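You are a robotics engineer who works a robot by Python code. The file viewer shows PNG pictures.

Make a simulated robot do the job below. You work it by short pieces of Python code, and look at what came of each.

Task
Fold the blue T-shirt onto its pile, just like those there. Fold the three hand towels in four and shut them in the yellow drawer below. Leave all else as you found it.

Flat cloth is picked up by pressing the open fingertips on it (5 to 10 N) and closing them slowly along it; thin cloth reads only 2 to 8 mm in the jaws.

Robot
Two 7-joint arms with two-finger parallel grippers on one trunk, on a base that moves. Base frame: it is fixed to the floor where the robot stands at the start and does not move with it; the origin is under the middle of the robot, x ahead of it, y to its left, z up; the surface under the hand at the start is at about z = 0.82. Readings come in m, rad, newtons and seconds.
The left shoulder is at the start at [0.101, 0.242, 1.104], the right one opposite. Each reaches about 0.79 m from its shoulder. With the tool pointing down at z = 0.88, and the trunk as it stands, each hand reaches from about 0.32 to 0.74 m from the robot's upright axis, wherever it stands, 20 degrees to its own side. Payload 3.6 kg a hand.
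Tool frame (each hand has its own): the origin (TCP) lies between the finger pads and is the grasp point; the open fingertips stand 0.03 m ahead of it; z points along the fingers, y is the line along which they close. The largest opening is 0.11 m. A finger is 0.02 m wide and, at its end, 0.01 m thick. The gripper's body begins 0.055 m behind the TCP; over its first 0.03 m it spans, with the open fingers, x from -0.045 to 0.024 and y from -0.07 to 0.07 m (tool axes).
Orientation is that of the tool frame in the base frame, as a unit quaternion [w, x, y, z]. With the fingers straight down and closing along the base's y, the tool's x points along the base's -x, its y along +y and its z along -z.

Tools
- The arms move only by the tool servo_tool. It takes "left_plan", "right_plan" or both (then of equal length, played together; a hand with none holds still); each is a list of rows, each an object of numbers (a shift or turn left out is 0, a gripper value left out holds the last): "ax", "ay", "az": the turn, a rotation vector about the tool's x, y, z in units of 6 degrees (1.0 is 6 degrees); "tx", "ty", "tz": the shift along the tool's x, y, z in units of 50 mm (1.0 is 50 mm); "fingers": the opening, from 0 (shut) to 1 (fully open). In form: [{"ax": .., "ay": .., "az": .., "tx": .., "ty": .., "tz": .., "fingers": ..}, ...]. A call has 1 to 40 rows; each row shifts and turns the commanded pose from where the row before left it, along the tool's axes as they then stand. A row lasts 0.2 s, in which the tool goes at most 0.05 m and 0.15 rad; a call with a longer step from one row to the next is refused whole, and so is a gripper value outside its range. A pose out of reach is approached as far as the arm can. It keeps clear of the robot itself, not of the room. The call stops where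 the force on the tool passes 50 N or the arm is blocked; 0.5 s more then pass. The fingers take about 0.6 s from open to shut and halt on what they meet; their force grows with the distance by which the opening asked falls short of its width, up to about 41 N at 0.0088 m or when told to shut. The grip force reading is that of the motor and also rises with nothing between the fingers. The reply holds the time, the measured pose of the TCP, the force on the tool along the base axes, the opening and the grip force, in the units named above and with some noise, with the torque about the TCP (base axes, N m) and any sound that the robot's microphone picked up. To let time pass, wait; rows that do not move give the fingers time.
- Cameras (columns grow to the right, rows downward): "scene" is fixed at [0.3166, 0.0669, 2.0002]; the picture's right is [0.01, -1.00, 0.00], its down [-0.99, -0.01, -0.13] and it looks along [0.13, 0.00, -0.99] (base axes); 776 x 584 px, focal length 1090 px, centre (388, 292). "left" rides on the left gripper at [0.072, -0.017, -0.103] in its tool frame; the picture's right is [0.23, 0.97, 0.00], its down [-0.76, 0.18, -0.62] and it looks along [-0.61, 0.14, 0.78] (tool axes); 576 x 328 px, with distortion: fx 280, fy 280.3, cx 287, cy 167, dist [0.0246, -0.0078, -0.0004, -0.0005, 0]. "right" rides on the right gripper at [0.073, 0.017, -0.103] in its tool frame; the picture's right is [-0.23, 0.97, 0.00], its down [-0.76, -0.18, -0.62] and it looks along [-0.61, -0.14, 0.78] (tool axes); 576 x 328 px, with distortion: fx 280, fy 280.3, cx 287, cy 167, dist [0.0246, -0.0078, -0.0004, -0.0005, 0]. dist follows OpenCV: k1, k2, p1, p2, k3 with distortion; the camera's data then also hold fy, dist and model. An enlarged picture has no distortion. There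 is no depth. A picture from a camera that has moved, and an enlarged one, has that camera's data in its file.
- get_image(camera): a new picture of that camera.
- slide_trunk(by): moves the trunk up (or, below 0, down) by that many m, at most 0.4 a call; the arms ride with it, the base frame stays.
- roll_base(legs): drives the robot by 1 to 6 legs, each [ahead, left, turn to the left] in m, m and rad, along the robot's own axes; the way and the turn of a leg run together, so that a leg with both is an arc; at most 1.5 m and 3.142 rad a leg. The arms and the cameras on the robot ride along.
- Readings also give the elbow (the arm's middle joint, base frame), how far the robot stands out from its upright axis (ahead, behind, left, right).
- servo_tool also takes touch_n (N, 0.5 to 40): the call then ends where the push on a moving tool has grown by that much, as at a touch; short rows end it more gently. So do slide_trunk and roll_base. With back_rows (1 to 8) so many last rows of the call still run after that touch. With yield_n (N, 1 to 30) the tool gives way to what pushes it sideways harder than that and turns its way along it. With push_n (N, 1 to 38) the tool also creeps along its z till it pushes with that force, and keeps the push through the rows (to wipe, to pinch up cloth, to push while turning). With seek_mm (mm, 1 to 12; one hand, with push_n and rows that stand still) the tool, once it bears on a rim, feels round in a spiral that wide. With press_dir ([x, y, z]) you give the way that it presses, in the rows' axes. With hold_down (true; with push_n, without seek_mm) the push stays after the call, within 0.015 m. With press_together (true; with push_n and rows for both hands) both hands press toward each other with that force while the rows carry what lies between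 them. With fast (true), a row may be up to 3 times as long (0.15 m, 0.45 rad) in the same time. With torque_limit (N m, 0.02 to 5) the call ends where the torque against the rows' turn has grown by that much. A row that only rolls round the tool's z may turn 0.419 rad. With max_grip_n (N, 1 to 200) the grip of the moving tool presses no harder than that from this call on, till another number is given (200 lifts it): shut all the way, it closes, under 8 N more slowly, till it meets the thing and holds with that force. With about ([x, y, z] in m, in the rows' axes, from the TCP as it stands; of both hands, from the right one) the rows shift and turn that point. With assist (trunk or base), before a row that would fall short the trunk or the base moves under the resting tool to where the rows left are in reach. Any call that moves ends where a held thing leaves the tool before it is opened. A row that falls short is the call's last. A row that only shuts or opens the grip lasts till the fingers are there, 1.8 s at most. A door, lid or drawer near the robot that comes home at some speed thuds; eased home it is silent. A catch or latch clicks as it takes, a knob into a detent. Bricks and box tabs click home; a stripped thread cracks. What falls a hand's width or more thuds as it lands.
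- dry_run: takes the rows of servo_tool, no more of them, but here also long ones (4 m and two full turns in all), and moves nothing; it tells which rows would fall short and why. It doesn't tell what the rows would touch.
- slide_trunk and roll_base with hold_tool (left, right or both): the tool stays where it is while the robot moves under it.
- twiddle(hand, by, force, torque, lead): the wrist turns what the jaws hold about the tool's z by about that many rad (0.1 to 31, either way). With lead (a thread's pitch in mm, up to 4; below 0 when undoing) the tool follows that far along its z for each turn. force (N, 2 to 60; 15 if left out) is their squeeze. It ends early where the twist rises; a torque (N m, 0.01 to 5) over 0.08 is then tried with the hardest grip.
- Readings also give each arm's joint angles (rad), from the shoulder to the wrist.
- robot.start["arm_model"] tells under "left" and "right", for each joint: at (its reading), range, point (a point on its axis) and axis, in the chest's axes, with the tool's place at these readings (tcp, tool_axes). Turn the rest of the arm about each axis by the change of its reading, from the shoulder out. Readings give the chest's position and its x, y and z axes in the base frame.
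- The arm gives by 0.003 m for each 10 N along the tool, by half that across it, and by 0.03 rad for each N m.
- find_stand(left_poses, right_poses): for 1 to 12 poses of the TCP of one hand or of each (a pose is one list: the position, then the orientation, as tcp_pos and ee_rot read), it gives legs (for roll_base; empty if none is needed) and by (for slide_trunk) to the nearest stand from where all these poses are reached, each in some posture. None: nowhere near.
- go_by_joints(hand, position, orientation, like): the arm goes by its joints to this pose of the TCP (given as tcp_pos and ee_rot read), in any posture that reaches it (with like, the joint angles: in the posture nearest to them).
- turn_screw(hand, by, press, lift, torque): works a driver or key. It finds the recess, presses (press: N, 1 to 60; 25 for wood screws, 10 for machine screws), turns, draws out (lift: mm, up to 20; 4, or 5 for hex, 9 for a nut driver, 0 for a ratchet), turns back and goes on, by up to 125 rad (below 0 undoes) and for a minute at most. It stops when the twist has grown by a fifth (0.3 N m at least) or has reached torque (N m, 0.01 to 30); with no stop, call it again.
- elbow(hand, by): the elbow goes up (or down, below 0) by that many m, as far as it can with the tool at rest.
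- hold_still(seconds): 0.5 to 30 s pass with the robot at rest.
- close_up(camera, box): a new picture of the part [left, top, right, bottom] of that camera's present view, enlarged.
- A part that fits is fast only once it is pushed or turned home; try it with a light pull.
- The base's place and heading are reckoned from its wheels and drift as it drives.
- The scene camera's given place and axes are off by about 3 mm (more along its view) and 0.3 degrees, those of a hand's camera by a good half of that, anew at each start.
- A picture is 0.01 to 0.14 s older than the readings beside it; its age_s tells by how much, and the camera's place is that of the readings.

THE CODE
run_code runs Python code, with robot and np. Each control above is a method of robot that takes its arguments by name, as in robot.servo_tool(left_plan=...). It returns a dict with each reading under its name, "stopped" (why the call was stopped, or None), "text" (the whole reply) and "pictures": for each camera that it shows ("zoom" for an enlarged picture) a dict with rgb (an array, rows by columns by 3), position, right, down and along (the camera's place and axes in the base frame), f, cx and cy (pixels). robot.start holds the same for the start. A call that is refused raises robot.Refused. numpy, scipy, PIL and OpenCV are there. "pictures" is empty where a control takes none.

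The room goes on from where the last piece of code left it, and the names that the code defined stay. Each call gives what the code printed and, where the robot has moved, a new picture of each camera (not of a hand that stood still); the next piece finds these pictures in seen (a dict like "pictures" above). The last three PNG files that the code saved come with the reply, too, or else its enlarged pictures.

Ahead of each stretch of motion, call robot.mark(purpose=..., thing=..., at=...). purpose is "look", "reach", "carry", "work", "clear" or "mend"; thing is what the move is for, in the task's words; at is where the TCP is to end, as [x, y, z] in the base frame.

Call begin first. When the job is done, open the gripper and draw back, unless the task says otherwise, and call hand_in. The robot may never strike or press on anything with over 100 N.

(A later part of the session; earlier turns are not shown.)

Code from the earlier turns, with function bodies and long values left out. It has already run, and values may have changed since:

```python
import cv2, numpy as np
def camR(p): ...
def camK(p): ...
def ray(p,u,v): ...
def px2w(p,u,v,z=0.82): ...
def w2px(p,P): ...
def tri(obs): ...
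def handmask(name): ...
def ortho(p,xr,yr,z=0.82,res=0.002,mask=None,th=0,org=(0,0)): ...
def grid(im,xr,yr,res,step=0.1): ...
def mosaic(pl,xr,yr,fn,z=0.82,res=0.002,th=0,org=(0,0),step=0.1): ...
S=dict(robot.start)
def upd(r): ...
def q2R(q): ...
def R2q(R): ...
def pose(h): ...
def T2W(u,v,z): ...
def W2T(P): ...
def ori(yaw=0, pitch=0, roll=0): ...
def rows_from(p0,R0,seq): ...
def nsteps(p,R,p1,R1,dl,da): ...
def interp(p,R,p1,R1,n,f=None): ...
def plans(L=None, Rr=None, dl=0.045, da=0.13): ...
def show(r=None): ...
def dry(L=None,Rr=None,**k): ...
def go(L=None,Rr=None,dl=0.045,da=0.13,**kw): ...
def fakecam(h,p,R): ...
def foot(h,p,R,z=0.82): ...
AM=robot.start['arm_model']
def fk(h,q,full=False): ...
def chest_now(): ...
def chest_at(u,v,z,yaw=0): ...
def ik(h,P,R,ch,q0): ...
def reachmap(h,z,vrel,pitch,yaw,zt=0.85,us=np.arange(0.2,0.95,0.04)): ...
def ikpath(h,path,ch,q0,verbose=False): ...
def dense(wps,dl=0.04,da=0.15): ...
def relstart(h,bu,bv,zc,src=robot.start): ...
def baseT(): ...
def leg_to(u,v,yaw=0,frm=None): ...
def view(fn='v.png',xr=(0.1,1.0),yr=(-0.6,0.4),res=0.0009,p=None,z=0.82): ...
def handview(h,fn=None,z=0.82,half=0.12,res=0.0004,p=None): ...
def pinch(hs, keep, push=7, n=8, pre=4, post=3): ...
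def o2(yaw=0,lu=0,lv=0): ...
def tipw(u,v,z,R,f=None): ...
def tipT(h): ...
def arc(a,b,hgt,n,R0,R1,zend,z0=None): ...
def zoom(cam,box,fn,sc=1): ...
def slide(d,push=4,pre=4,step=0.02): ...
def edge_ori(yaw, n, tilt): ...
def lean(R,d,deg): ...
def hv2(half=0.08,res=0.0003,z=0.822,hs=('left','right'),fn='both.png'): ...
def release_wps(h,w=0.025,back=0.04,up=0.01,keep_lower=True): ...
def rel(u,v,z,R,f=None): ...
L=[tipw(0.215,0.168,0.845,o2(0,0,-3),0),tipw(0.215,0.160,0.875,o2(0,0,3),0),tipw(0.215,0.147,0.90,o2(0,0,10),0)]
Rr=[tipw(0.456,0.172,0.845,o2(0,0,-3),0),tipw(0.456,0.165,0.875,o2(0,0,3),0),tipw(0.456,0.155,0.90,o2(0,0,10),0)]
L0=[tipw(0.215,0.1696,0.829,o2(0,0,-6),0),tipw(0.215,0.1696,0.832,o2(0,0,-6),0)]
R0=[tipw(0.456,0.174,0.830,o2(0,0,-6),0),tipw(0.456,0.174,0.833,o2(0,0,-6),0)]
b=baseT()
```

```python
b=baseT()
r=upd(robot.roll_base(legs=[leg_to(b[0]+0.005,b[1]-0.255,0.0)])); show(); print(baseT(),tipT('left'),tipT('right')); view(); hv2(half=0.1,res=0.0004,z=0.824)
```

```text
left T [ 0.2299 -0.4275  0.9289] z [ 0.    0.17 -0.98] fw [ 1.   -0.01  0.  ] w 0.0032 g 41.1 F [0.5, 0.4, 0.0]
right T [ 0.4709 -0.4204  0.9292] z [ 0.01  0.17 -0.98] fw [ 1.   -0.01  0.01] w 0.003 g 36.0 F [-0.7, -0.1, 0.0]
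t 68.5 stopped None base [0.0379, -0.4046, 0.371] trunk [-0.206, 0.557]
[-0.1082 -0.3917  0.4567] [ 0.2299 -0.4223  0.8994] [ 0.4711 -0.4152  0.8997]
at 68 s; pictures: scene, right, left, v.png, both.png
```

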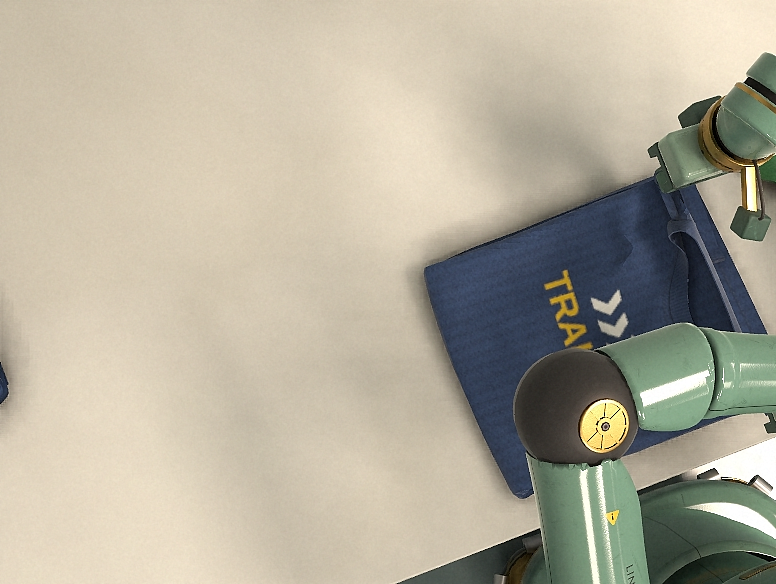

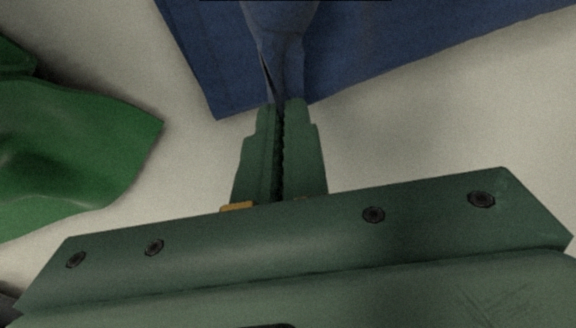

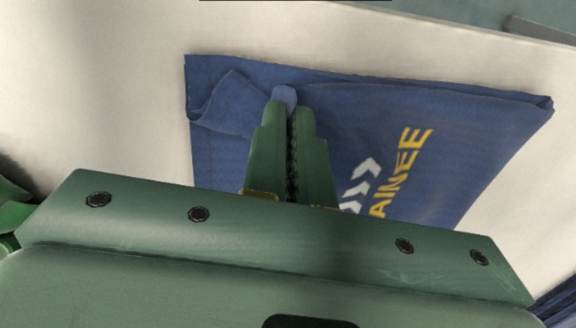

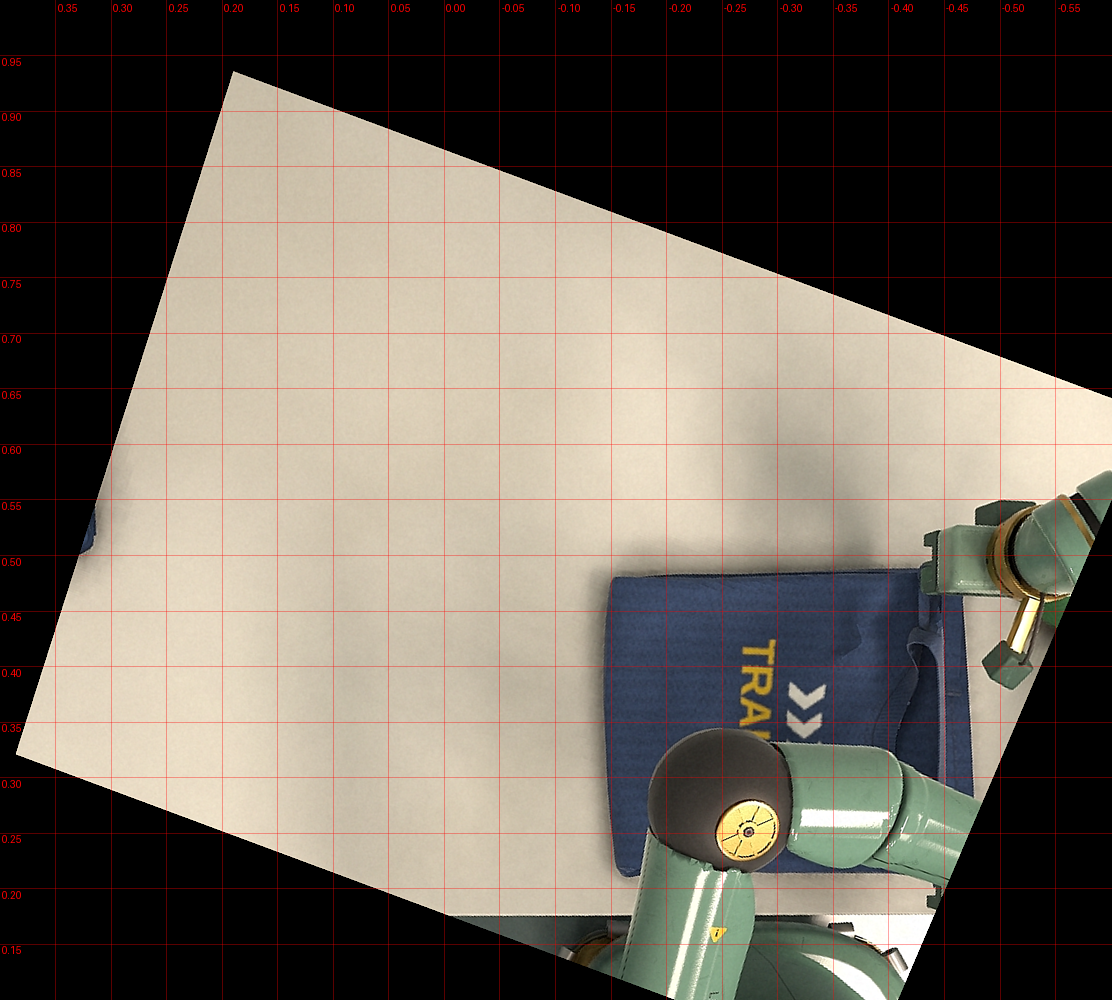

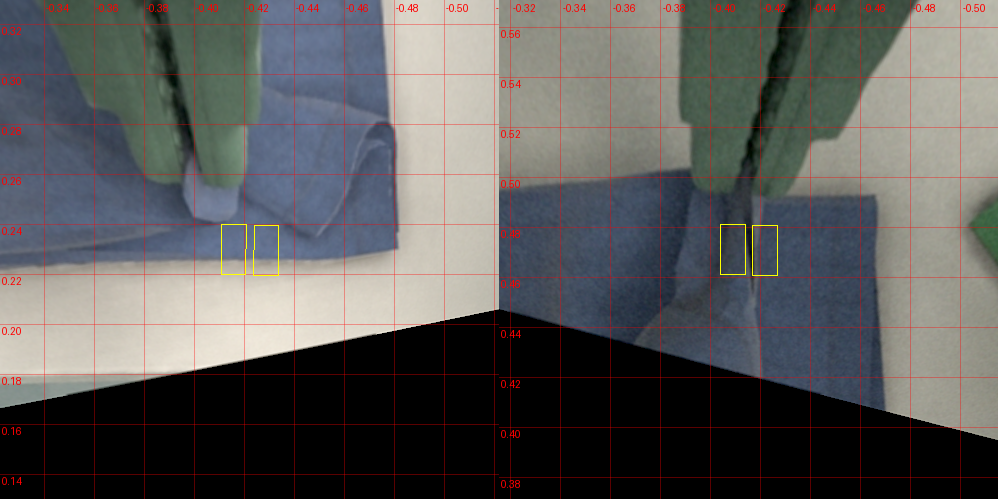

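```python
def lay(ln):
    L=[tipw(0.233,-0.437,0.888,o2(0,0,10+(ln-10)*.35)),tipw(0.236,-0.452,0.87,o2(0,0,10+(ln-10)*.7)),tipw(0.239,-0.464,0.846,o2(0,0,ln))]
    Rr=[tipw(0.474,-0.429,0.888,o2(0,0,19)),tipw(0.477,-0.442,0.868,o2(0,0,28)),tipw(0.480,-0.452,0.842,o2(0,0,36))]
    return L,Rr
for ln in(36,30,24):
    L,Rr=lay(ln); d=dry(L,Rr)
    if 'every row' in d['text']: break
print(ln)
if 'every row' in d['text']:
    r=go(L,Rr); show(); view()
```

```text
6 rows: left hand would fall short: row 6 (row 6: joint 2, 5, 7 at its end (1 is at the shoulder); short by 0.006 m and 0.035 rad; no clear posture reaches the last pose from here; it does with the base -0.071 m ahead and -0.071 to the left; it does with the tool turned by [-0.244, -0.087, 0.0] rad about the base axes; with assist the robot looks for a place from which the rows are in reach)
6 rows: every row is in reach
30
left T [ 0.2391 -0.479   0.8717] z [-0.    0.5  -0.87] fw [ 1. -0. -0.] w 0.0032 g 40.3 F [0.4, 0.4, 0.0]
right T [ 0.4798 -0.4695  0.8664] z [ 0.    0.59 -0.81] fw [1. 0. 0.] w 0.003 g 35.6 F [-0.4, -0.1, 0.8]
t 70.3 stopped None base [0.0378, -0.4044, 0.371] trunk [-0.206, 0.557]
at 70 s; pictures: scene, right, left, v.png
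```

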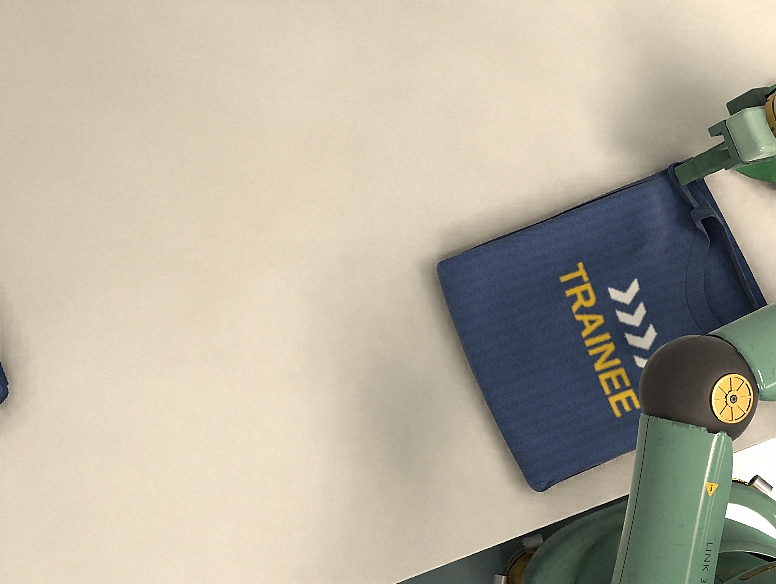

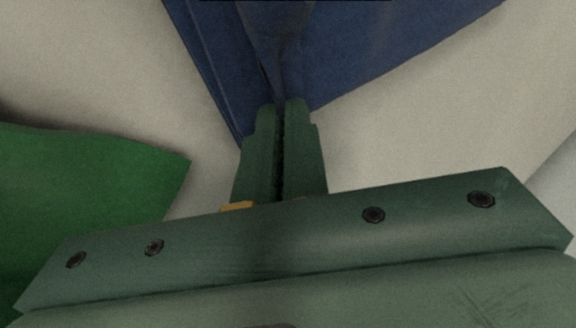

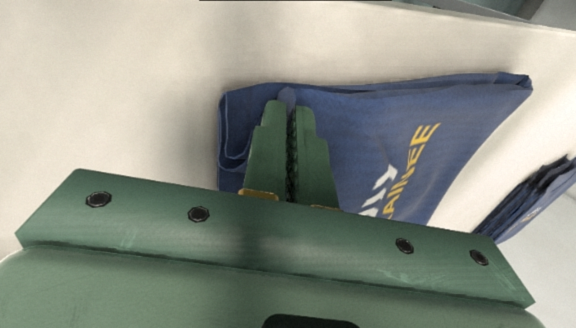

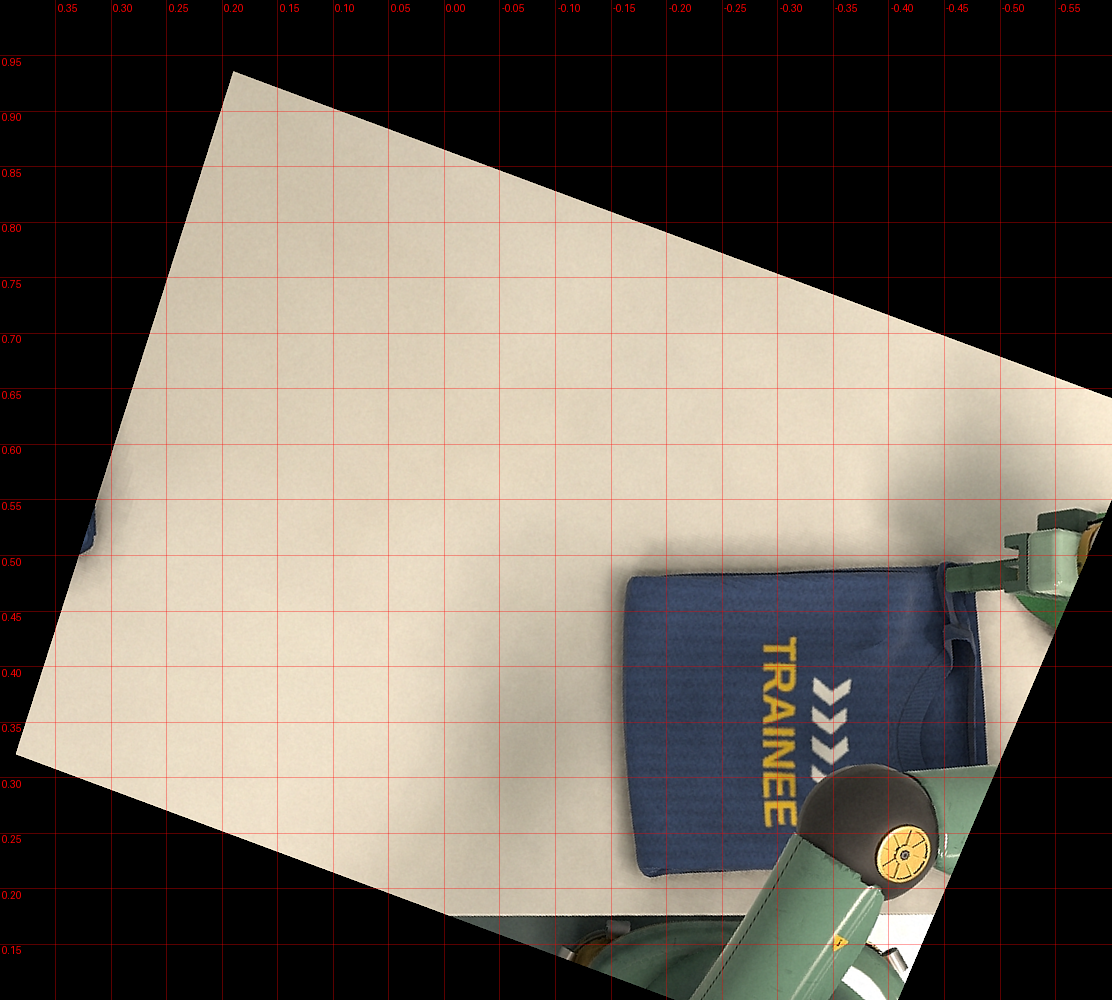

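```python
robot.mark(purpose='clear',thing='blue T-shirt',at=list(T2W(0.25,-0.46,0.96)))
L=release_wps('left',w=0.028)[:3]+[tipw(0.239,-0.472,0.868,o2(0,0,24)),tipw(0.239,-0.485,0.89,o2(0,0,15)),(T2W(0.24,-0.44,0.97),o2(0,0,0),0.45)]
Rr=release_wps('right',w=0.028)+[(T2W(0.47,-0.47,0.97),o2(0,0,5),0.45)]
d=dry(L,Rr)
if 'every row' in d['text']:
    r=go(L,Rr); show(); view()
```

```text
11 rows: every row is in reach
left T [ 0.2398 -0.44    0.9699] z [ 0.01 -0.   -1.  ] fw [ 1.   -0.01  0.01] w 0.0492 g 0.1 F [0.0, 0.2, 0.0]
right T [ 0.4703 -0.4704  0.9698] z [-0.    0.08 -1.  ] fw [ 1. -0. -0.] w 0.0499 g 0.1 F [0.6, -0.2, 0.0]
t 72.9 stopped None base [0.0378, -0.4044, 0.371] trunk [-0.206, 0.557]
at 73 s; pictures: scene, right, left, v.png
```

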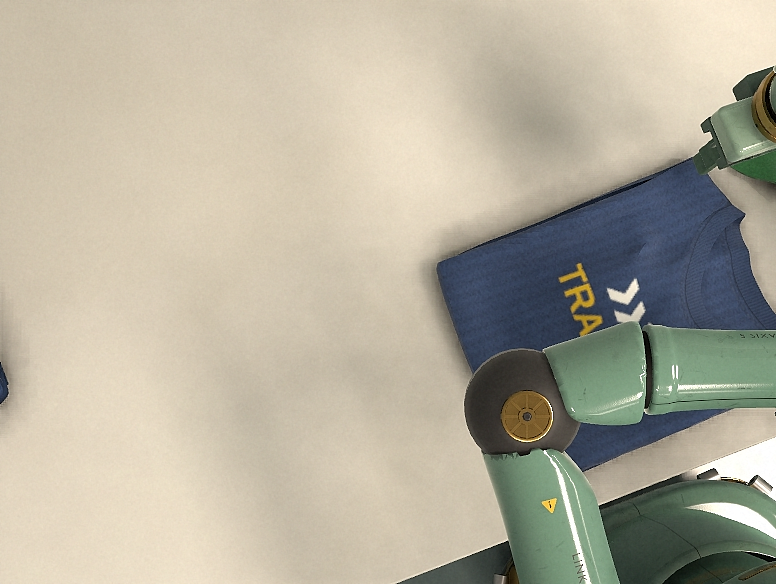

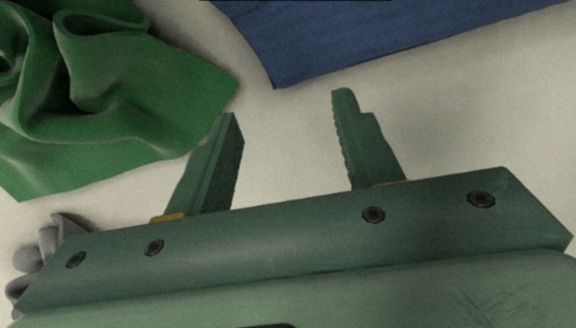

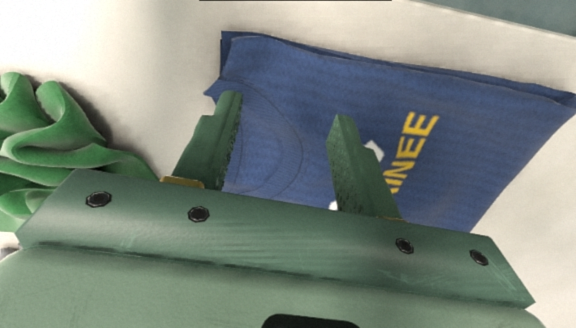

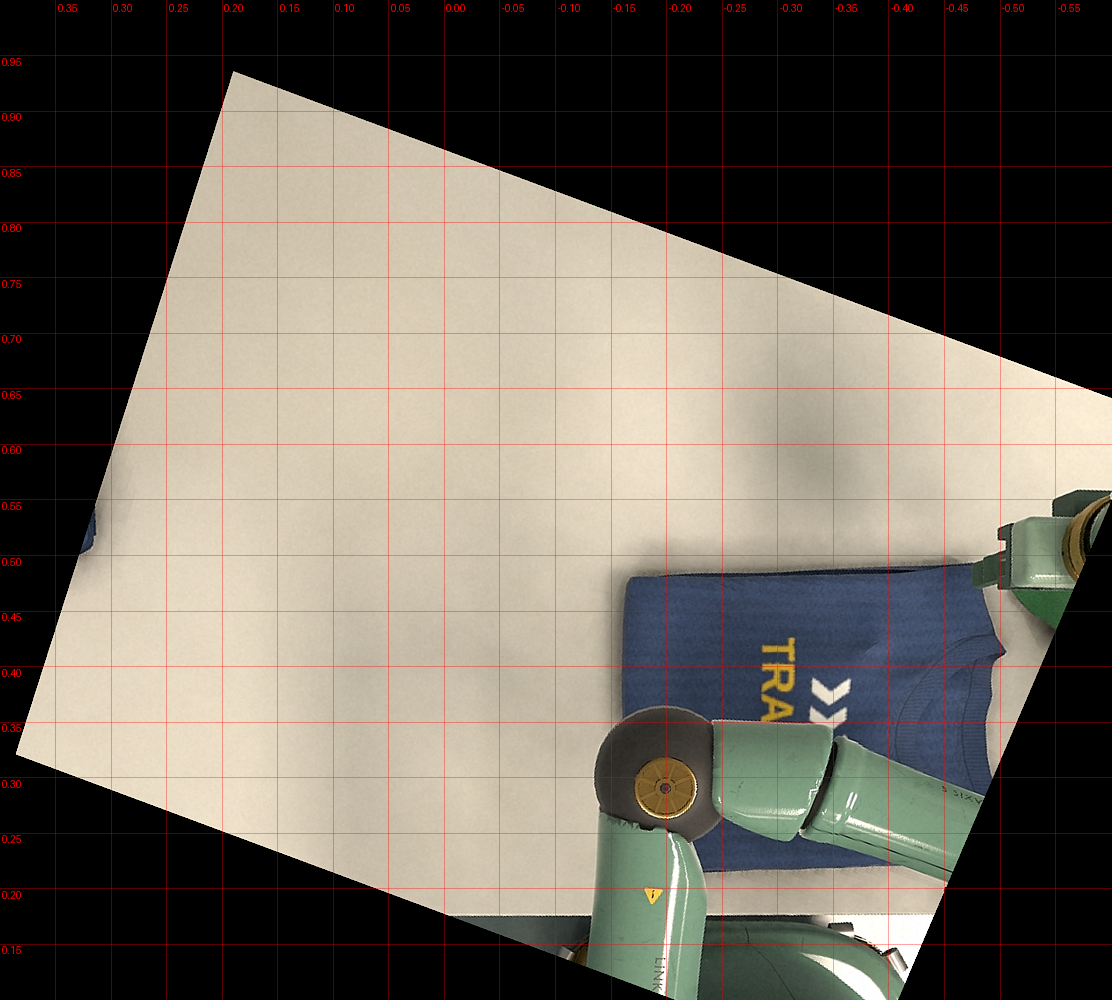

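```python
def rot2(a): a=np.radians(a); return np.array([[np.cos(a),-np.sin(a)],[np.sin(a),np.cos(a)]])
def sm(x): x=np.clip(x,0,1); return x*x*(3-2*x)
C0=np.array([0.356,-0.328]); C1=np.array([0.296,-0.268]); ANG=-92.3
pL=C0+np.array([-0.08,0.085]); pR=C0+np.array([0.08,-0.075])
N=22; Ls=[];Rs=[]
for i in range(1,N+1):
    s=i/N; a=ANG*(0.5*sm(s)+0.5*s); c=np.array([C0[0]+(C1[0]-C0[0])*sm((s-0.45)/0.55),C0[1]+(C1[1]-C0[1])*sm(s/0.35)])
    for p,out in((pL,Ls),(pR,Rs)):
        q=c+rot2(a)@(p-C0); out.append(tipw(q[0],q[1],0.85,o2(a)))
L=[tipw(*pL,0.85,o2(0),0.5)]; Rr=[tipw(*pR,0.85,o2(0),0.5)]
d=dry(L+Ls,Rr+Rs); print(W2T(Ls[-1][0]),W2T(Rs[-1][0]))
if 'every row' in d['text']:
    robot.mark(purpose='reach',thing='folded blue T-shirt',at=list(L[0][0]))
    r=go(L,Rr); show()
```

```text
27 rows: every row is in reach
[ 0.3841 -0.1915  0.88  ] [ 0.2178 -0.3449  0.88  ]
left T [ 0.2747 -0.242   0.8804] z [-0.  0. -1.] fw [ 1.  0. -0.] w 0.0552 g 0.1 F [0.1, 0.1, -0.1]
right T [ 0.4356 -0.402   0.8803] z [-0.  0. -1.] fw [ 1.  0. -0.] w 0.055 g 0.2 F [0.2, 0.6, 0.5]
t 74.9 stopped None base [0.0378, -0.4044, 0.371] trunk [-0.206, 0.557]
at 75 s; pictures: scene, right, left
```

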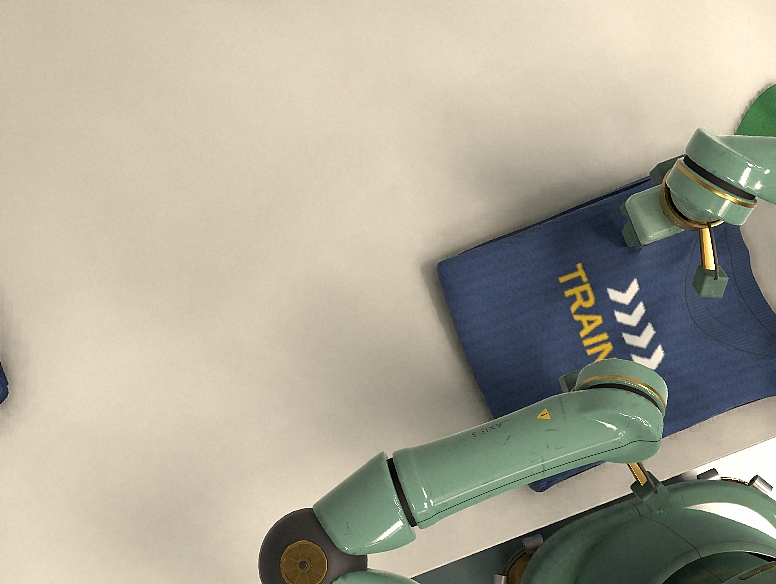

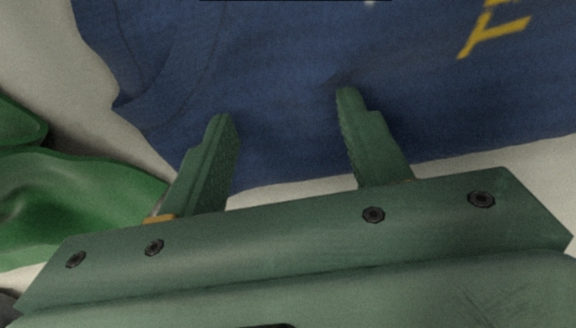

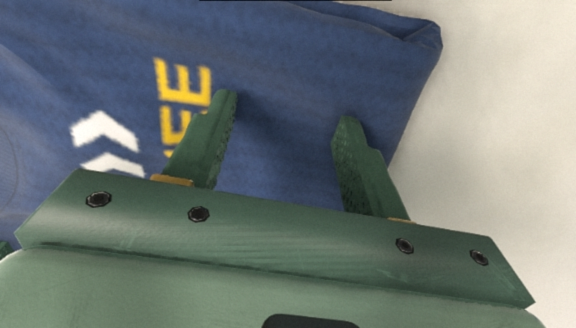

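```python
def pushpath(L=None,Rr=None,push=4,pre=6,post=0):
    pl={}
    for h,w in(('left',L),('right',Rr)):
        if not w: continue
        P,R=pose(h); seq=[(np.array([x[0][0],x[0][1],P[2]]),x[1],None) for x in w]
        pl[h+'_plan']=[dict(tz=0.0) for _ in range(pre)]+rows_from(P,R,seq)+[dict(tz=0.0) for _ in range(post)]
    return upd(robot.servo_tool(**pl,push_n=push))
robot.mark(purpose='work',thing='folded blue T-shirt, turn its collar to the table edge',at=list(Ls[-1][0]-[0,0,0.015]))
r=pushpath(Ls,Rs,push=4.5,pre=8); show(); print(tipT('left'),tipT('right')); view()
```

```text
left T [ 0.3842 -0.1902  0.8617] z [-0.01 -0.   -1.  ] fw [-0.04 -1.    0.  ] w 0.0552 g 0.1 F [-1.1, 1.1, 4.7]
right T [ 0.2171 -0.345   0.8592] z [ 0.01  0.   -1.  ] fw [-0.05 -1.   -0.  ] w 0.055 g 0.2 F [1.5, -0.1, 3.5]
t 81.3 stopped None base [0.0378, -0.4044, 0.371] trunk [-0.206, 0.557]
[ 0.384  -0.1903  0.8317] [ 0.2174 -0.3449  0.8292]
at 82 s; pictures: scene, right, left, v.png
```

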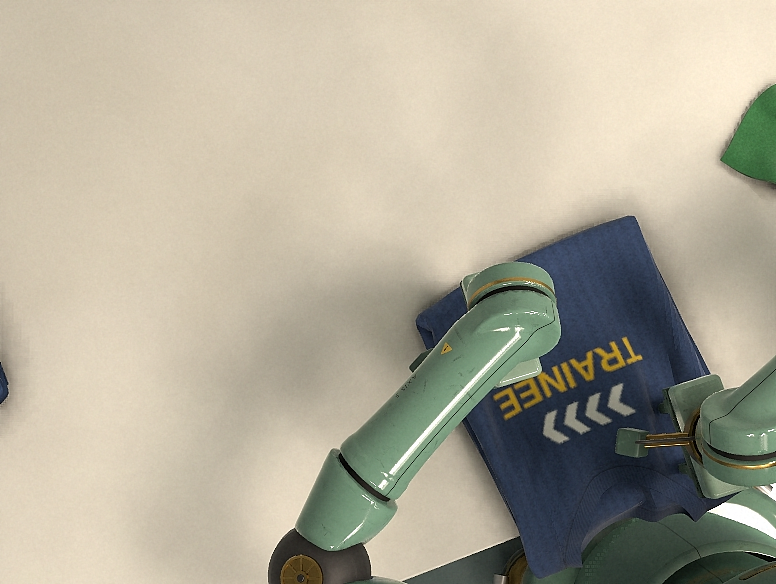

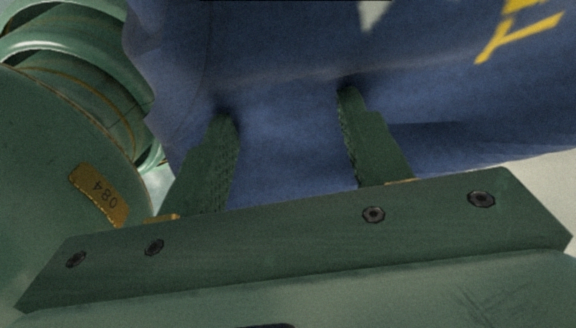

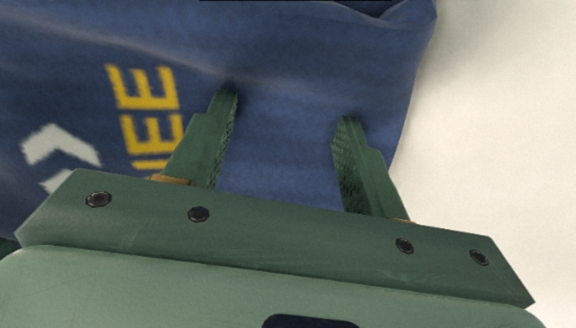

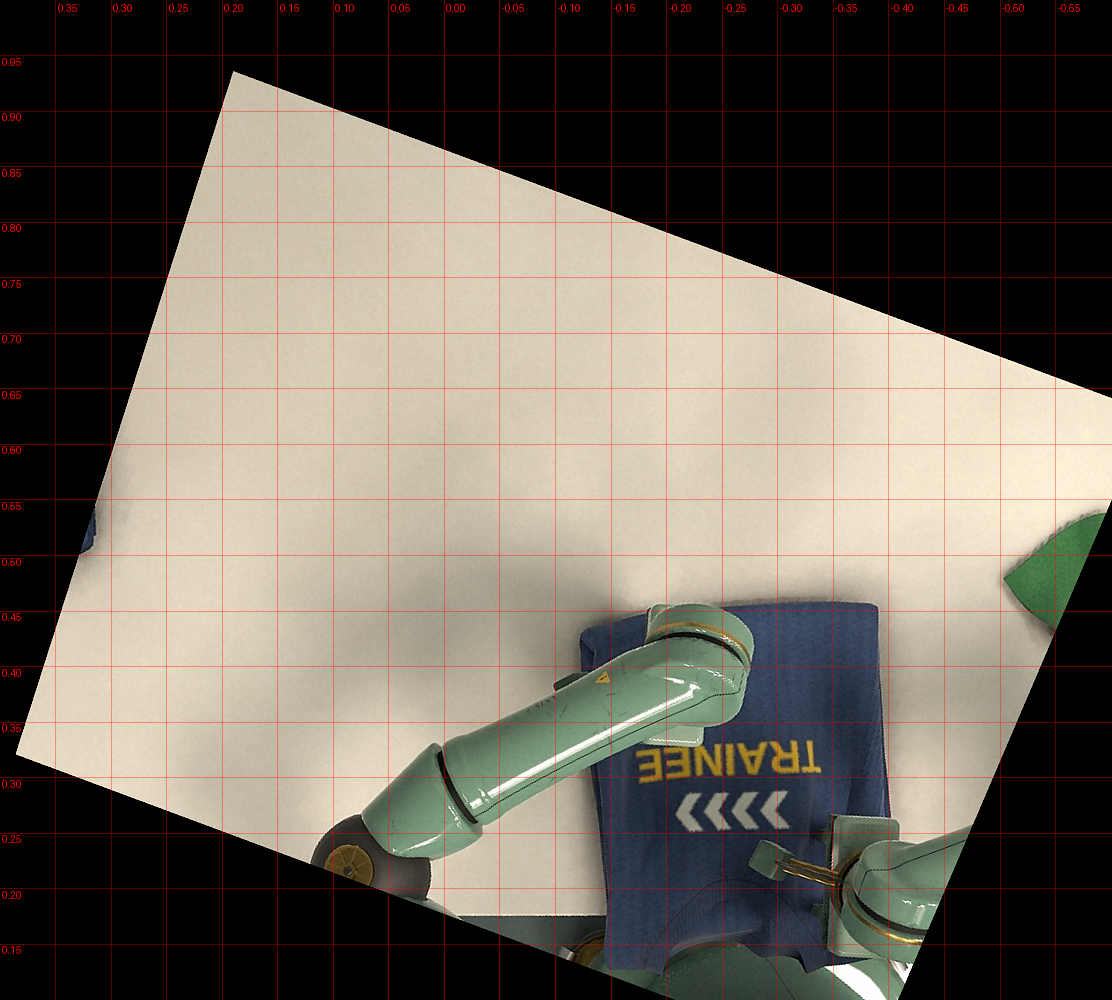

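```python
def simpath(h,wps,ch,q0,label=''):
    e,qs=ikpath(h,dense(wps),ch,q0); rg=np.array(AM[h]['range']); mg=np.minimum(qs-rg[:,0],rg[:,1]-qs).min(0)
    print(label,h,'maxerr',e.max().round(4),'last',e[-1].round(4),'q',qs[-1].round(2),'margin',mg.round(2)); return qs[-1]
b=baseT()
for bu in(-0.40,-0.46):
  for h,v in(('left',-0.175),('right',-0.388)):
    ch=chest_at(bu,-0.28,1.093); P,R=pose(h); t=tipT(h)
    w=[tipw(t[0]-b[0]+bu,t[1]-b[1]-0.28,0.92,R),tipw(0.09,v,0.86,o2(-90,75)),tipw(0.17,v,0.824,o2(-90,78)),tipw(0.25,v,1.0,o2(-90,72)),tipw(0.40,v,1.22,o2(-90,70))]
    simpath(h,w,ch,S[h+'_joint angles'],bu)
```

```text
-0.4 left maxerr 0.0 last 0.0 q [ 2.1   0.24 -1.34  1.05  1.13 -1.32 -0.31] margin [0.86 0.64 0.74 0.04 0.45 0.55 2.15]
-0.4 right maxerr 0.0816 last 0.0 q [ 2.58  0.11 -2.36  1.05 -1.85  0.75 -0.58] margin [0.28 0.03 0.03 0.06 0.03 0.88 1.95]
-0.46 left maxerr 0.0004 last 0.0004 q [ 2.13 -0.11 -1.24  0.27  1.12 -0.96 -0.81] margin [0.83 0.3  0.9  0.18 0.45 0.55 2.19]
-0.46 right maxerr 0.0794 last 0.0003 q [ 2.26 -0.1  -2.13  0.31 -1.64  0.81 -1.21] margin [0.43 0.16 0.03 0.17 0.03 0.89 1.8 ]
at 82 s; pictures: none, as the robot has not moved
```

```python
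bu=-0.44; ch=chest_at(bu,-0.28,1.093)
for ln in(78,65,55):
  for h,v,yaw in(('left',-0.175,-90),('right',-0.388,-90),('right',-0.388,-270),('left',-0.175,-270)):
    P,R=pose(h); t=tipT(h)
    w=[tipw(t[0]-b[0]+bu,t[1]-b[1]-0.28,0.92,R),tipw(0.05,v,0.90,o2((yaw-90)/2,ln/2)),tipw(0.10,v,0.86,o2(yaw,ln)),tipw(0.17,v,0.824,o2(yaw,ln)),tipw(0.25,v,1.0,o2(yaw,ln)),tipw(0.33,v,1.22,o2(yaw,ln))]
    e,qs=ikpath(h,dense(w[:4]),ch,S[h+'_joint angles']); print(ln,h,yaw,e.max().round(3),qs[-1].round(2),end=' | ')
    e,qs=ikpath(h,dense(w[3:]),ch,qs[-1]); print(e.max().round(3),qs[-1].round(2))
```

```text
78 left -90 0.0 [ 1.48  0.51 -1.93  1.94  0.27 -1.81  0.92] | 0.0 [ 2.2   0.37 -1.58  1.36  1.03 -1.28  0.01]
78 right -90 0.081 [ 2.21 -0.09 -2.54  1.86 -2.83  1.53  0.49] | 0.081 [ 2.71  0.13 -2.48  1.36 -2.27  0.72 -0.02]
78 right -270 0.121 [ 2.04  0.33 -2.19  1.85 -2.83  1.4   2.97] | 0.116 [ 2.44  0.33 -1.98  1.36 -2.57  1.06  2.72]
78 left -270 0.0 [ 1.73  0.38 -2.25  1.94  0.48 -1.9  -1.91] | 0.0 [ 2.46  0.32 -2.01  1.36  1.15 -1.05 -2.97]
65 left -90 0.0 [ 1.45  0.56 -1.73  1.99  0.5  -1.71  0.66] | 0.0 [ 2.13  0.28 -1.32  1.15  1.28 -1.49 -0.25]
65 right -90 0.046 [ 2.23  0.03 -2.54  1.91 -2.83  1.33  0.48] | 0.046 [ 2.64  0.15 -2.32  1.15 -1.78  0.85 -0.67]
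65 right -270 0.079 [ 2.    0.41 -2.13  1.88 -2.83  1.36  2.97] | 0.073 [ 2.42  0.28 -1.85  1.15 -2.25  1.17  2.31]
65 left -270 0.0 [ 1.53  0.54 -1.83  1.99  0.54 -1.71 -2.4 ] | 0.029 [ 2.75  0.08 -2.54  1.32  1.54 -0.67 -2.97]
55 left -90 0.0 [ 1.4   0.57 -1.56  1.98  0.72 -1.7   0.47] | 0.0 [ 2.13  0.15 -1.16  0.89  1.4  -1.65 -0.4 ]
55 right -90 0.018 [ 2.25  0.12 -2.54  1.94 -2.83  1.19  0.47] | 0.018 [ 2.56  0.11 -2.21  0.9  -1.59  1.08 -1.09]
55 right -270 0.046 [ 1.97  0.44 -2.1   1.9  -2.83  1.36  2.97] | 0.04 [ 2.39  0.18 -1.78  0.9  -2.08  1.33  1.98]
55 left -270 0.0 [ 1.34  0.56 -1.48  1.98  0.7  -1.71 -2.72] | 0.059 [ 2.61  0.2  -2.21  1.29  1.57 -1.03 -2.97]
at 82 s; pictures: none, as the robot has not moved
```

```python
robot.mark(purpose='reach',thing='folded blue T-shirt, overhanging collar end',at=list(T2W(0.14,-0.175,0.83)))
tl,tr=tipT('left'),tipT('right'); b=baseT()
L=[tipw(tl[0],tl[1],0.875,o2(-92)),tipw(0.42,-0.19,0.98,o2(-90,30),0.64),tipw(0.46,-0.20,1.0,o2(-90,60),0.64)]
Rr=[tipw(tr[0],tr[1],0.875,o2(-92)),tipw(0.25,-0.45,0.97,o2(-90,5),0.64),tipw(0.30,-0.60,1.02,o2(-90,10),0.64)]
d=dry(L,Rr)
if 'every row' in d['text']:
    r=go(L,Rr); r=upd(robot.roll_base(legs=[leg_to(-0.44,-0.28)])); show(); print(baseT(),S['right_joint angles'],S['left_joint angles']); view()
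```

```text
12 rows: every row is in reach
left T [ 0.1048 -0.0929  1.0132] z [ 0.87 -0.01 -0.5 ] fw [-0.02 -1.   -0.  ] w 0.0704 g 0.0 F [1.1, 0.6, -0.4]
right T [-0.0368 -0.4891  1.0475] z [ 0.16 -0.   -0.99] fw [-0.01 -1.   -0.  ] w 0.0708 g 0.1 F [0.2, 0.5, 0.4]
t 87.3 stopped None base [-0.3191, -0.4133, 0.351] trunk [-0.205, 0.558]
[-0.4451 -0.273  -0.6892] [2.238, 0.953, -1.473, 2.267, -1.984, 2.11, -0.951] [1.375, 0.82, -0.993, 2.382, 1.176, -2.056, 0.307]
at 87 s; pictures: scene, right, left, v.png
```

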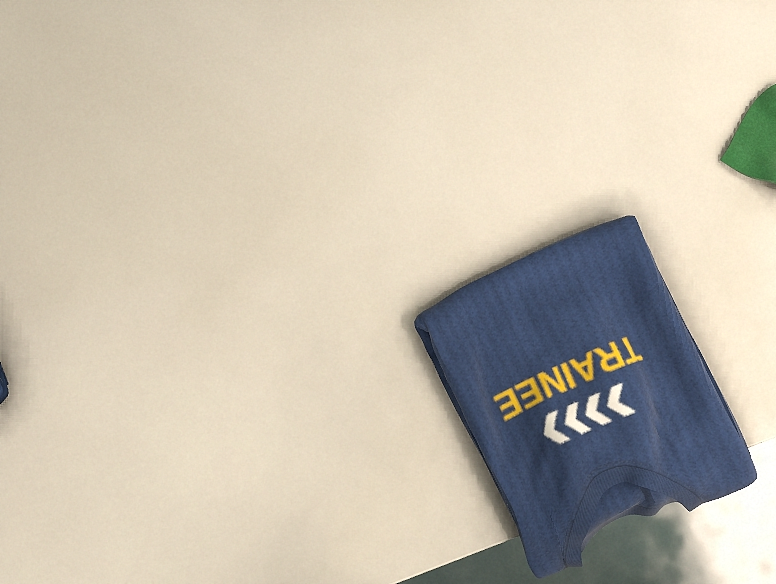

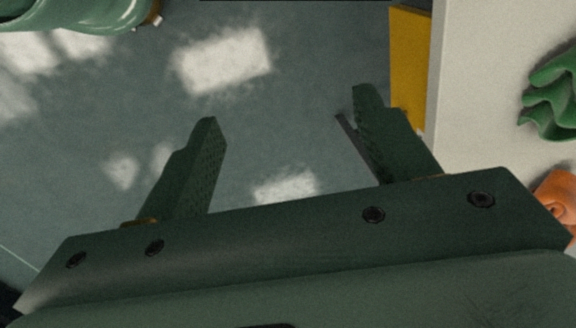

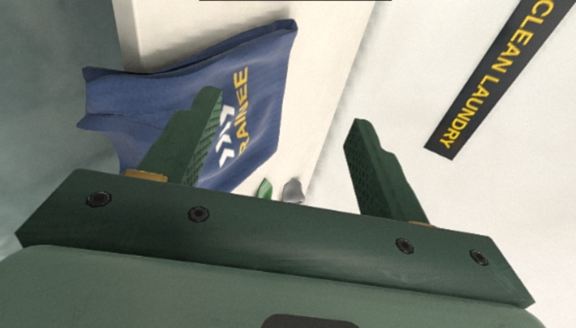

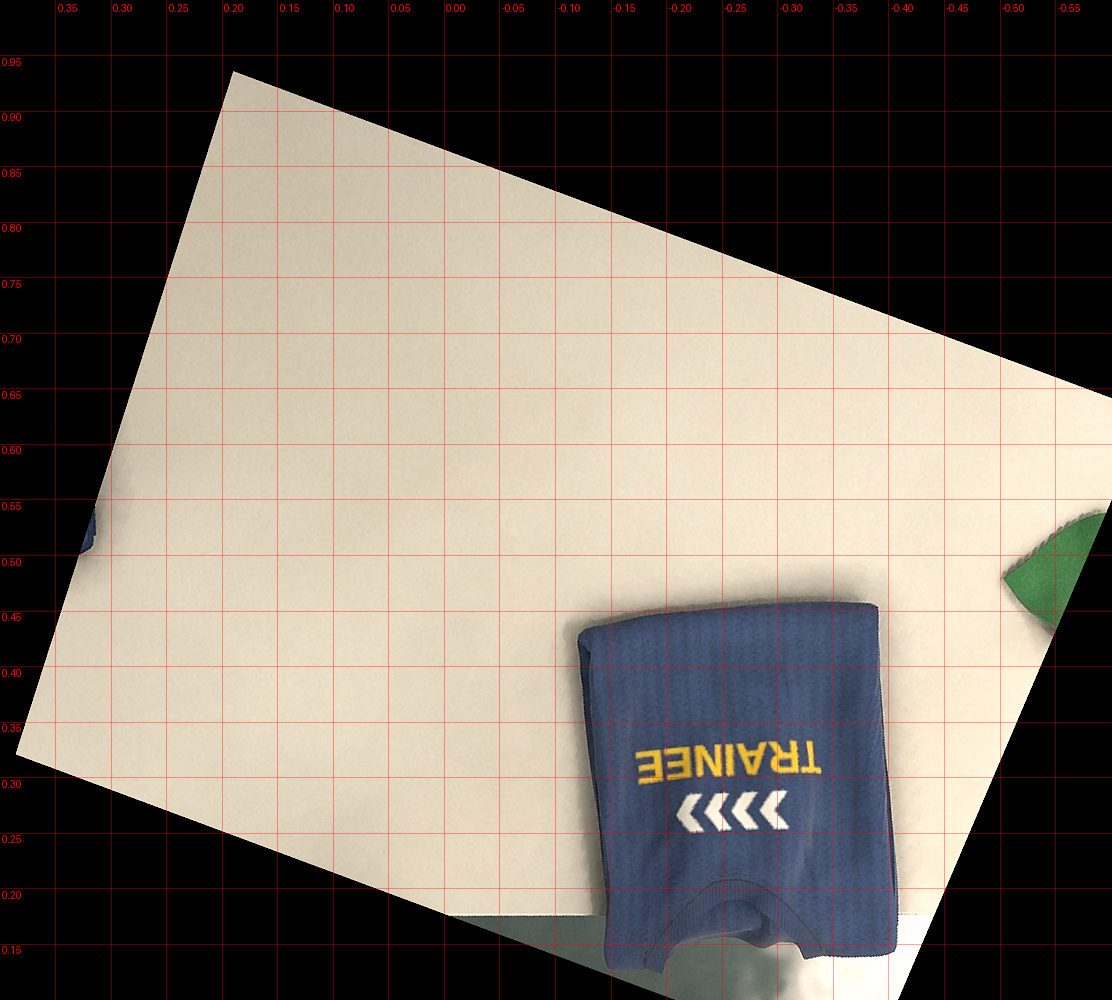

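```python
P3=dict(seen)
zoom('left',[40,0,320,200],'z1.png',1.6); zoom('right',[300,0,520,200],'z2.png',1.6)
tg=tipw(0.04,-0.44,0.93,o2(90,68))
q,e=ik('right',tg[0],tg[1],chest_now(),np.array([1.45,0.7,-1.5,2.1,0.6,-1.8,0.6])); print(q.round(2),e)
# preview of the joint-space sweep
c,A=chest_now(); q0=np.array(S['right_joint angles'])
for s in np.linspace(0,1,9):
    p,M=fk('right',q0+(q-q0)*s); print(W2T(c+A@p).round(2),end=' ')
try:
    r=upd(robot.go_by_joints(hand='right',position=list(map(float,tg[0])),orientation=R2q(tg[1]),like=list(map(float,q)))); show(); print(S['right_joint angles'])
except robot.Refused as ex: print('REFUSED',ex)
```

```text
[ 1.18  0.65 -1.35  2.48  0.77 -2.4   0.7 ] 0.04180036420066086
[-0.04 -0.49  1.05] [-0.05 -0.4   1.02] [-0.08 -0.32  1.04] [-0.09 -0.27  1.09] [-0.05 -0.25  1.13] [ 0.02 -0.28  1.12] [ 0.06 -0.32  1.06] [ 0.07 -0.38  0.98] [ 0.04 -0.42  0.93] REFUSED it found no way there; nothing moved
at 87 s; pictures: scene, z1.png, z2.png
```

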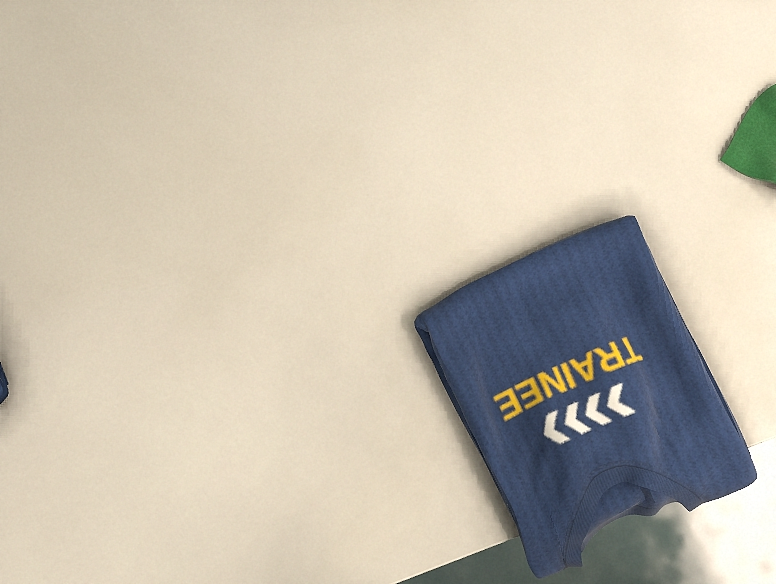

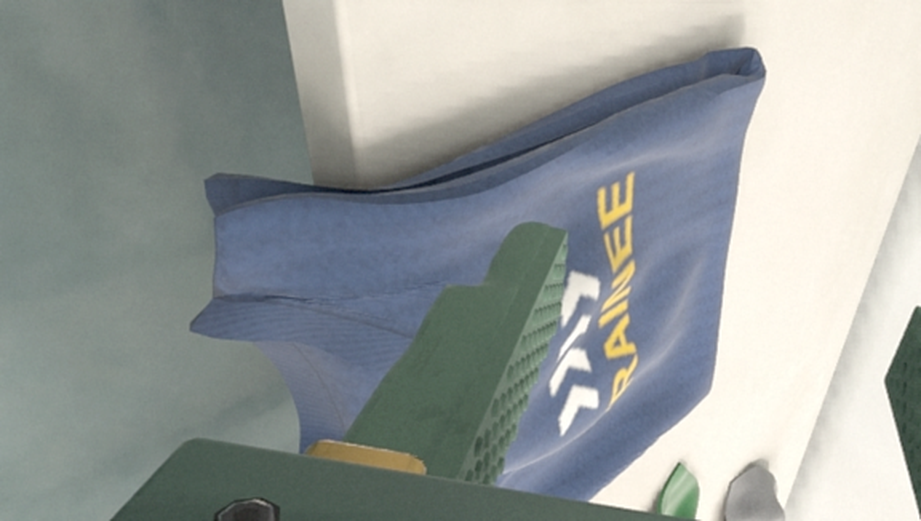

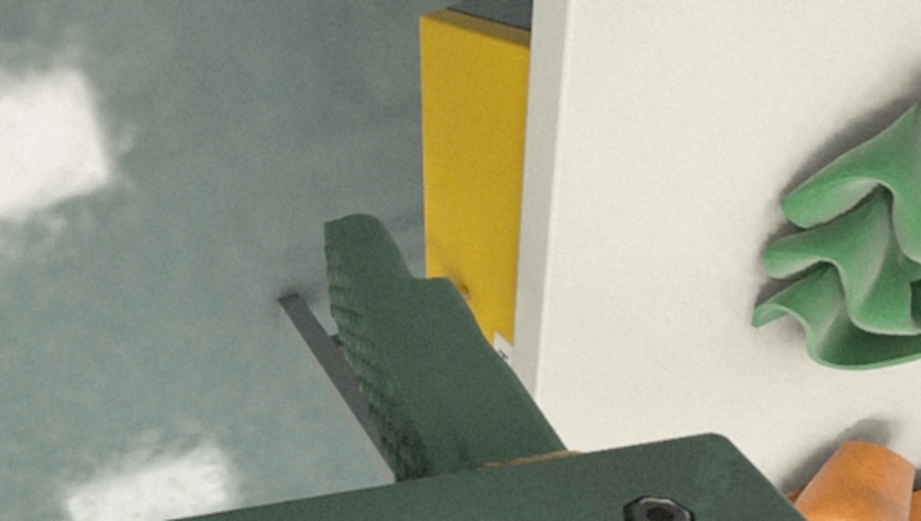

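```python
c,A=chest_now(); q0=np.array(S['right_joint angles']); P0r=pose('right')[0]
res=[]
for u in(0.06,0.10,0.14):
  for v in(-0.42,-0.5,-0.6):
    for z in(0.93,1.0):
      for ln in(45,65):
        tg=tipw(u,v,z,o2(90,ln)); q,e=ik('right',tg[0],tg[1],(c,A),np.array([1.8,0.7,-1.5,2.1,0.8,-1.8,0.2]))
        if e>0.002: continue
        pts=np.array([c+A@fk('right',q0+(q-q0)*s)[0] for s in np.linspace(0,1,15)])
        dvec=tg[0]-P0r; t=np.clip((pts-P0r)@dvec/(dvec@dvec),0,1); dev=np.linalg.norm(pts-(P0r+t[:,None]*dvec),axis=1).max()
        res.append((round(dev,3),u,v,z,ln,q.round(2),np.array([W2T(p) for p in pts])[:,1].max().round(2)))
for x in sorted(res,key=lambda x:x[0])[:12]: print(x)
```

```text
(np.float64(0.129), 0.1, -0.6, 0.93, 65, array([ 1.62,  1.44, -1.64,  2.45,  0.53, -1.18,  0.22]), np.float64(-0.37))
(np.float64(0.138), 0.14, -0.6, 0.93, 65, array([ 1.63,  1.35, -1.61,  2.31,  0.56, -1.13,  0.17]), np.float64(-0.36))
(np.float64(0.158), 0.1, -0.6, 1.0, 65, array([ 1.77,  1.46, -1.5 ,  2.48,  0.88, -1.26,  0.06]), np.float64(-0.36))
(np.float64(0.164), 0.06, -0.6, 0.93, 45, array([ 1.76,  1.45, -1.52,  2.47,  1.26, -1.4 , -0.03]), np.float64(-0.36))
(np.float64(0.17), 0.14, -0.6, 1.0, 65, array([ 1.76,  1.36, -1.48,  2.34,  0.88, -1.22,  0.02]), np.float64(-0.36))
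(np.float64(0.174), 0.1, -0.6, 0.93, 45, array([ 1.75,  1.35, -1.5 ,  2.32,  1.27, -1.37, -0.08]), np.float64(-0.35))
(np.float64(0.192), 0.14, -0.6, 0.93, 45, array([ 1.73,  1.26, -1.48,  2.17,  1.27, -1.34, -0.15]), np.float64(-0.35))
(np.float64(0.196), 0.14, -0.5, 0.93, 65, array([ 1.59,  1.02, -1.56,  2.35,  0.68, -1.58,  0.41]), np.float64(-0.31))
(np.float64(0.209), 0.06, -0.6, 1.0, 45, array([ 1.91,  1.43, -1.37,  2.43,  1.6 , -1.58, -0.07]), np.float64(-0.35))
(np.float64(0.217), 0.1, -0.5, 0.93, 45, array([ 1.76,  1.02, -1.51,  2.36,  1.31, -1.7 ,  0.33]), np.float64(-0.31))
(np.float64(0.218), 0.1, -0.6, 1.0, 45, array([ 1.88,  1.33, -1.37,  2.29,  1.56, -1.55, -0.12]), np.float64(-0.35))
(np.float64(0.22), 0.14, -0.5, 1.0, 65, array([ 1.74,  1.03, -1.46,  2.38,  0.96, -1.66,  0.34]), np.float64(-0.31))
at 87 s; pictures: none, as the robot has not moved
```

```python
tg=tipw(0.11,-0.58,0.94,o2(90,65)); q,e=ik('right',tg[0],tg[1],(c,A),np.array([1.62,1.4,-1.64,2.4,0.53,-1.18,0.22])); print(q.round(2),e)
try:
    r=upd(robot.go_by_joints(hand='right',position=list(map(float,tg[0])),orientation=R2q(tg[1]),like=list(map(float,q)))); show(); print(S['right_joint angles'])
except robot.Refused as ex: print('REFUSED',ex)
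```

```text
[ 1.65  1.36 -1.62  2.44  0.6  -1.28  0.24] 7.90401219014989e-06
left T [ 0.1048 -0.0931  1.0138] z [ 0.87 -0.01 -0.5 ] fw [-0.02 -1.   -0.  ] w 0.0704 g 0.0 F [1.0, 0.5, -0.4]
right T [ 0.0827 -0.5806  0.9526] z [ 0.91  0.   -0.42] fw [-0.  1.  0.] w 0.0708 g 0.1 F [0.5, 0.9, 0.2]
t 91.5 stopped None base [-0.3186, -0.4133, 0.351] trunk [-0.205, 0.558]
[1.635, 1.363, -1.607, 2.443, 0.599, -1.272, 0.243]
at 92 s; pictures: scene, right
```

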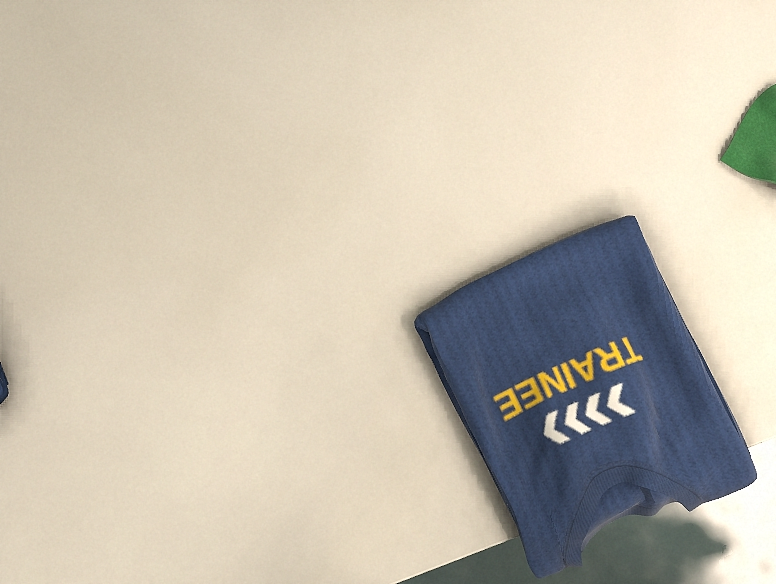

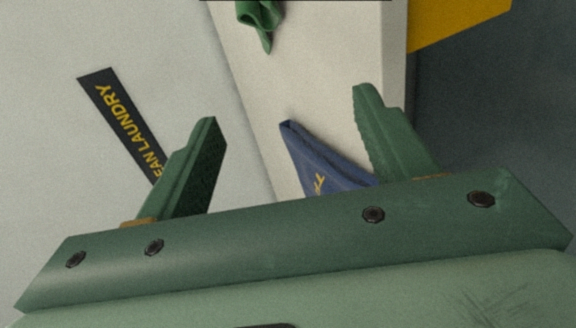

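```python
L=[tipw(0.105,-0.13,0.93,o2(-90,66)),tipw(0.10,-0.166,0.833,o2(-90,76))]
Rr=[tipw(0.10,-0.48,0.885,o2(90,70)),tipw(0.10,-0.383,0.833,o2(90,76))]
d=dry(L+[tipw(0.168,-0.166,0.824,o2(-90,76))],Rr+[tipw(0.168,-0.383,0.824,o2(90,76))])
if 'every row' in d['text']:
    r=go(L,Rr); show(); view(xr=(0.0,0.6),yr=(-0.6,0.1),res=0.0006)
```

```text
8 rows: every row is in reach
left T [ 0.0702 -0.1661  0.8401] z [ 0.97  0.   -0.25] fw [-0. -1. -0.] w 0.0704 g 0.1 F [1.2, 0.7, -0.3]
right T [ 0.0711 -0.3826  0.84  ] z [ 0.97 -0.   -0.24] fw [-0.  1. -0.] w 0.0708 g 0.0 F [0.5, 0.3, 0.3]
t 93.8 stopped None base [-0.3186, -0.4132, 0.351] trunk [-0.205, 0.558]
at 94 s; pictures: scene, right, left, v.png
```

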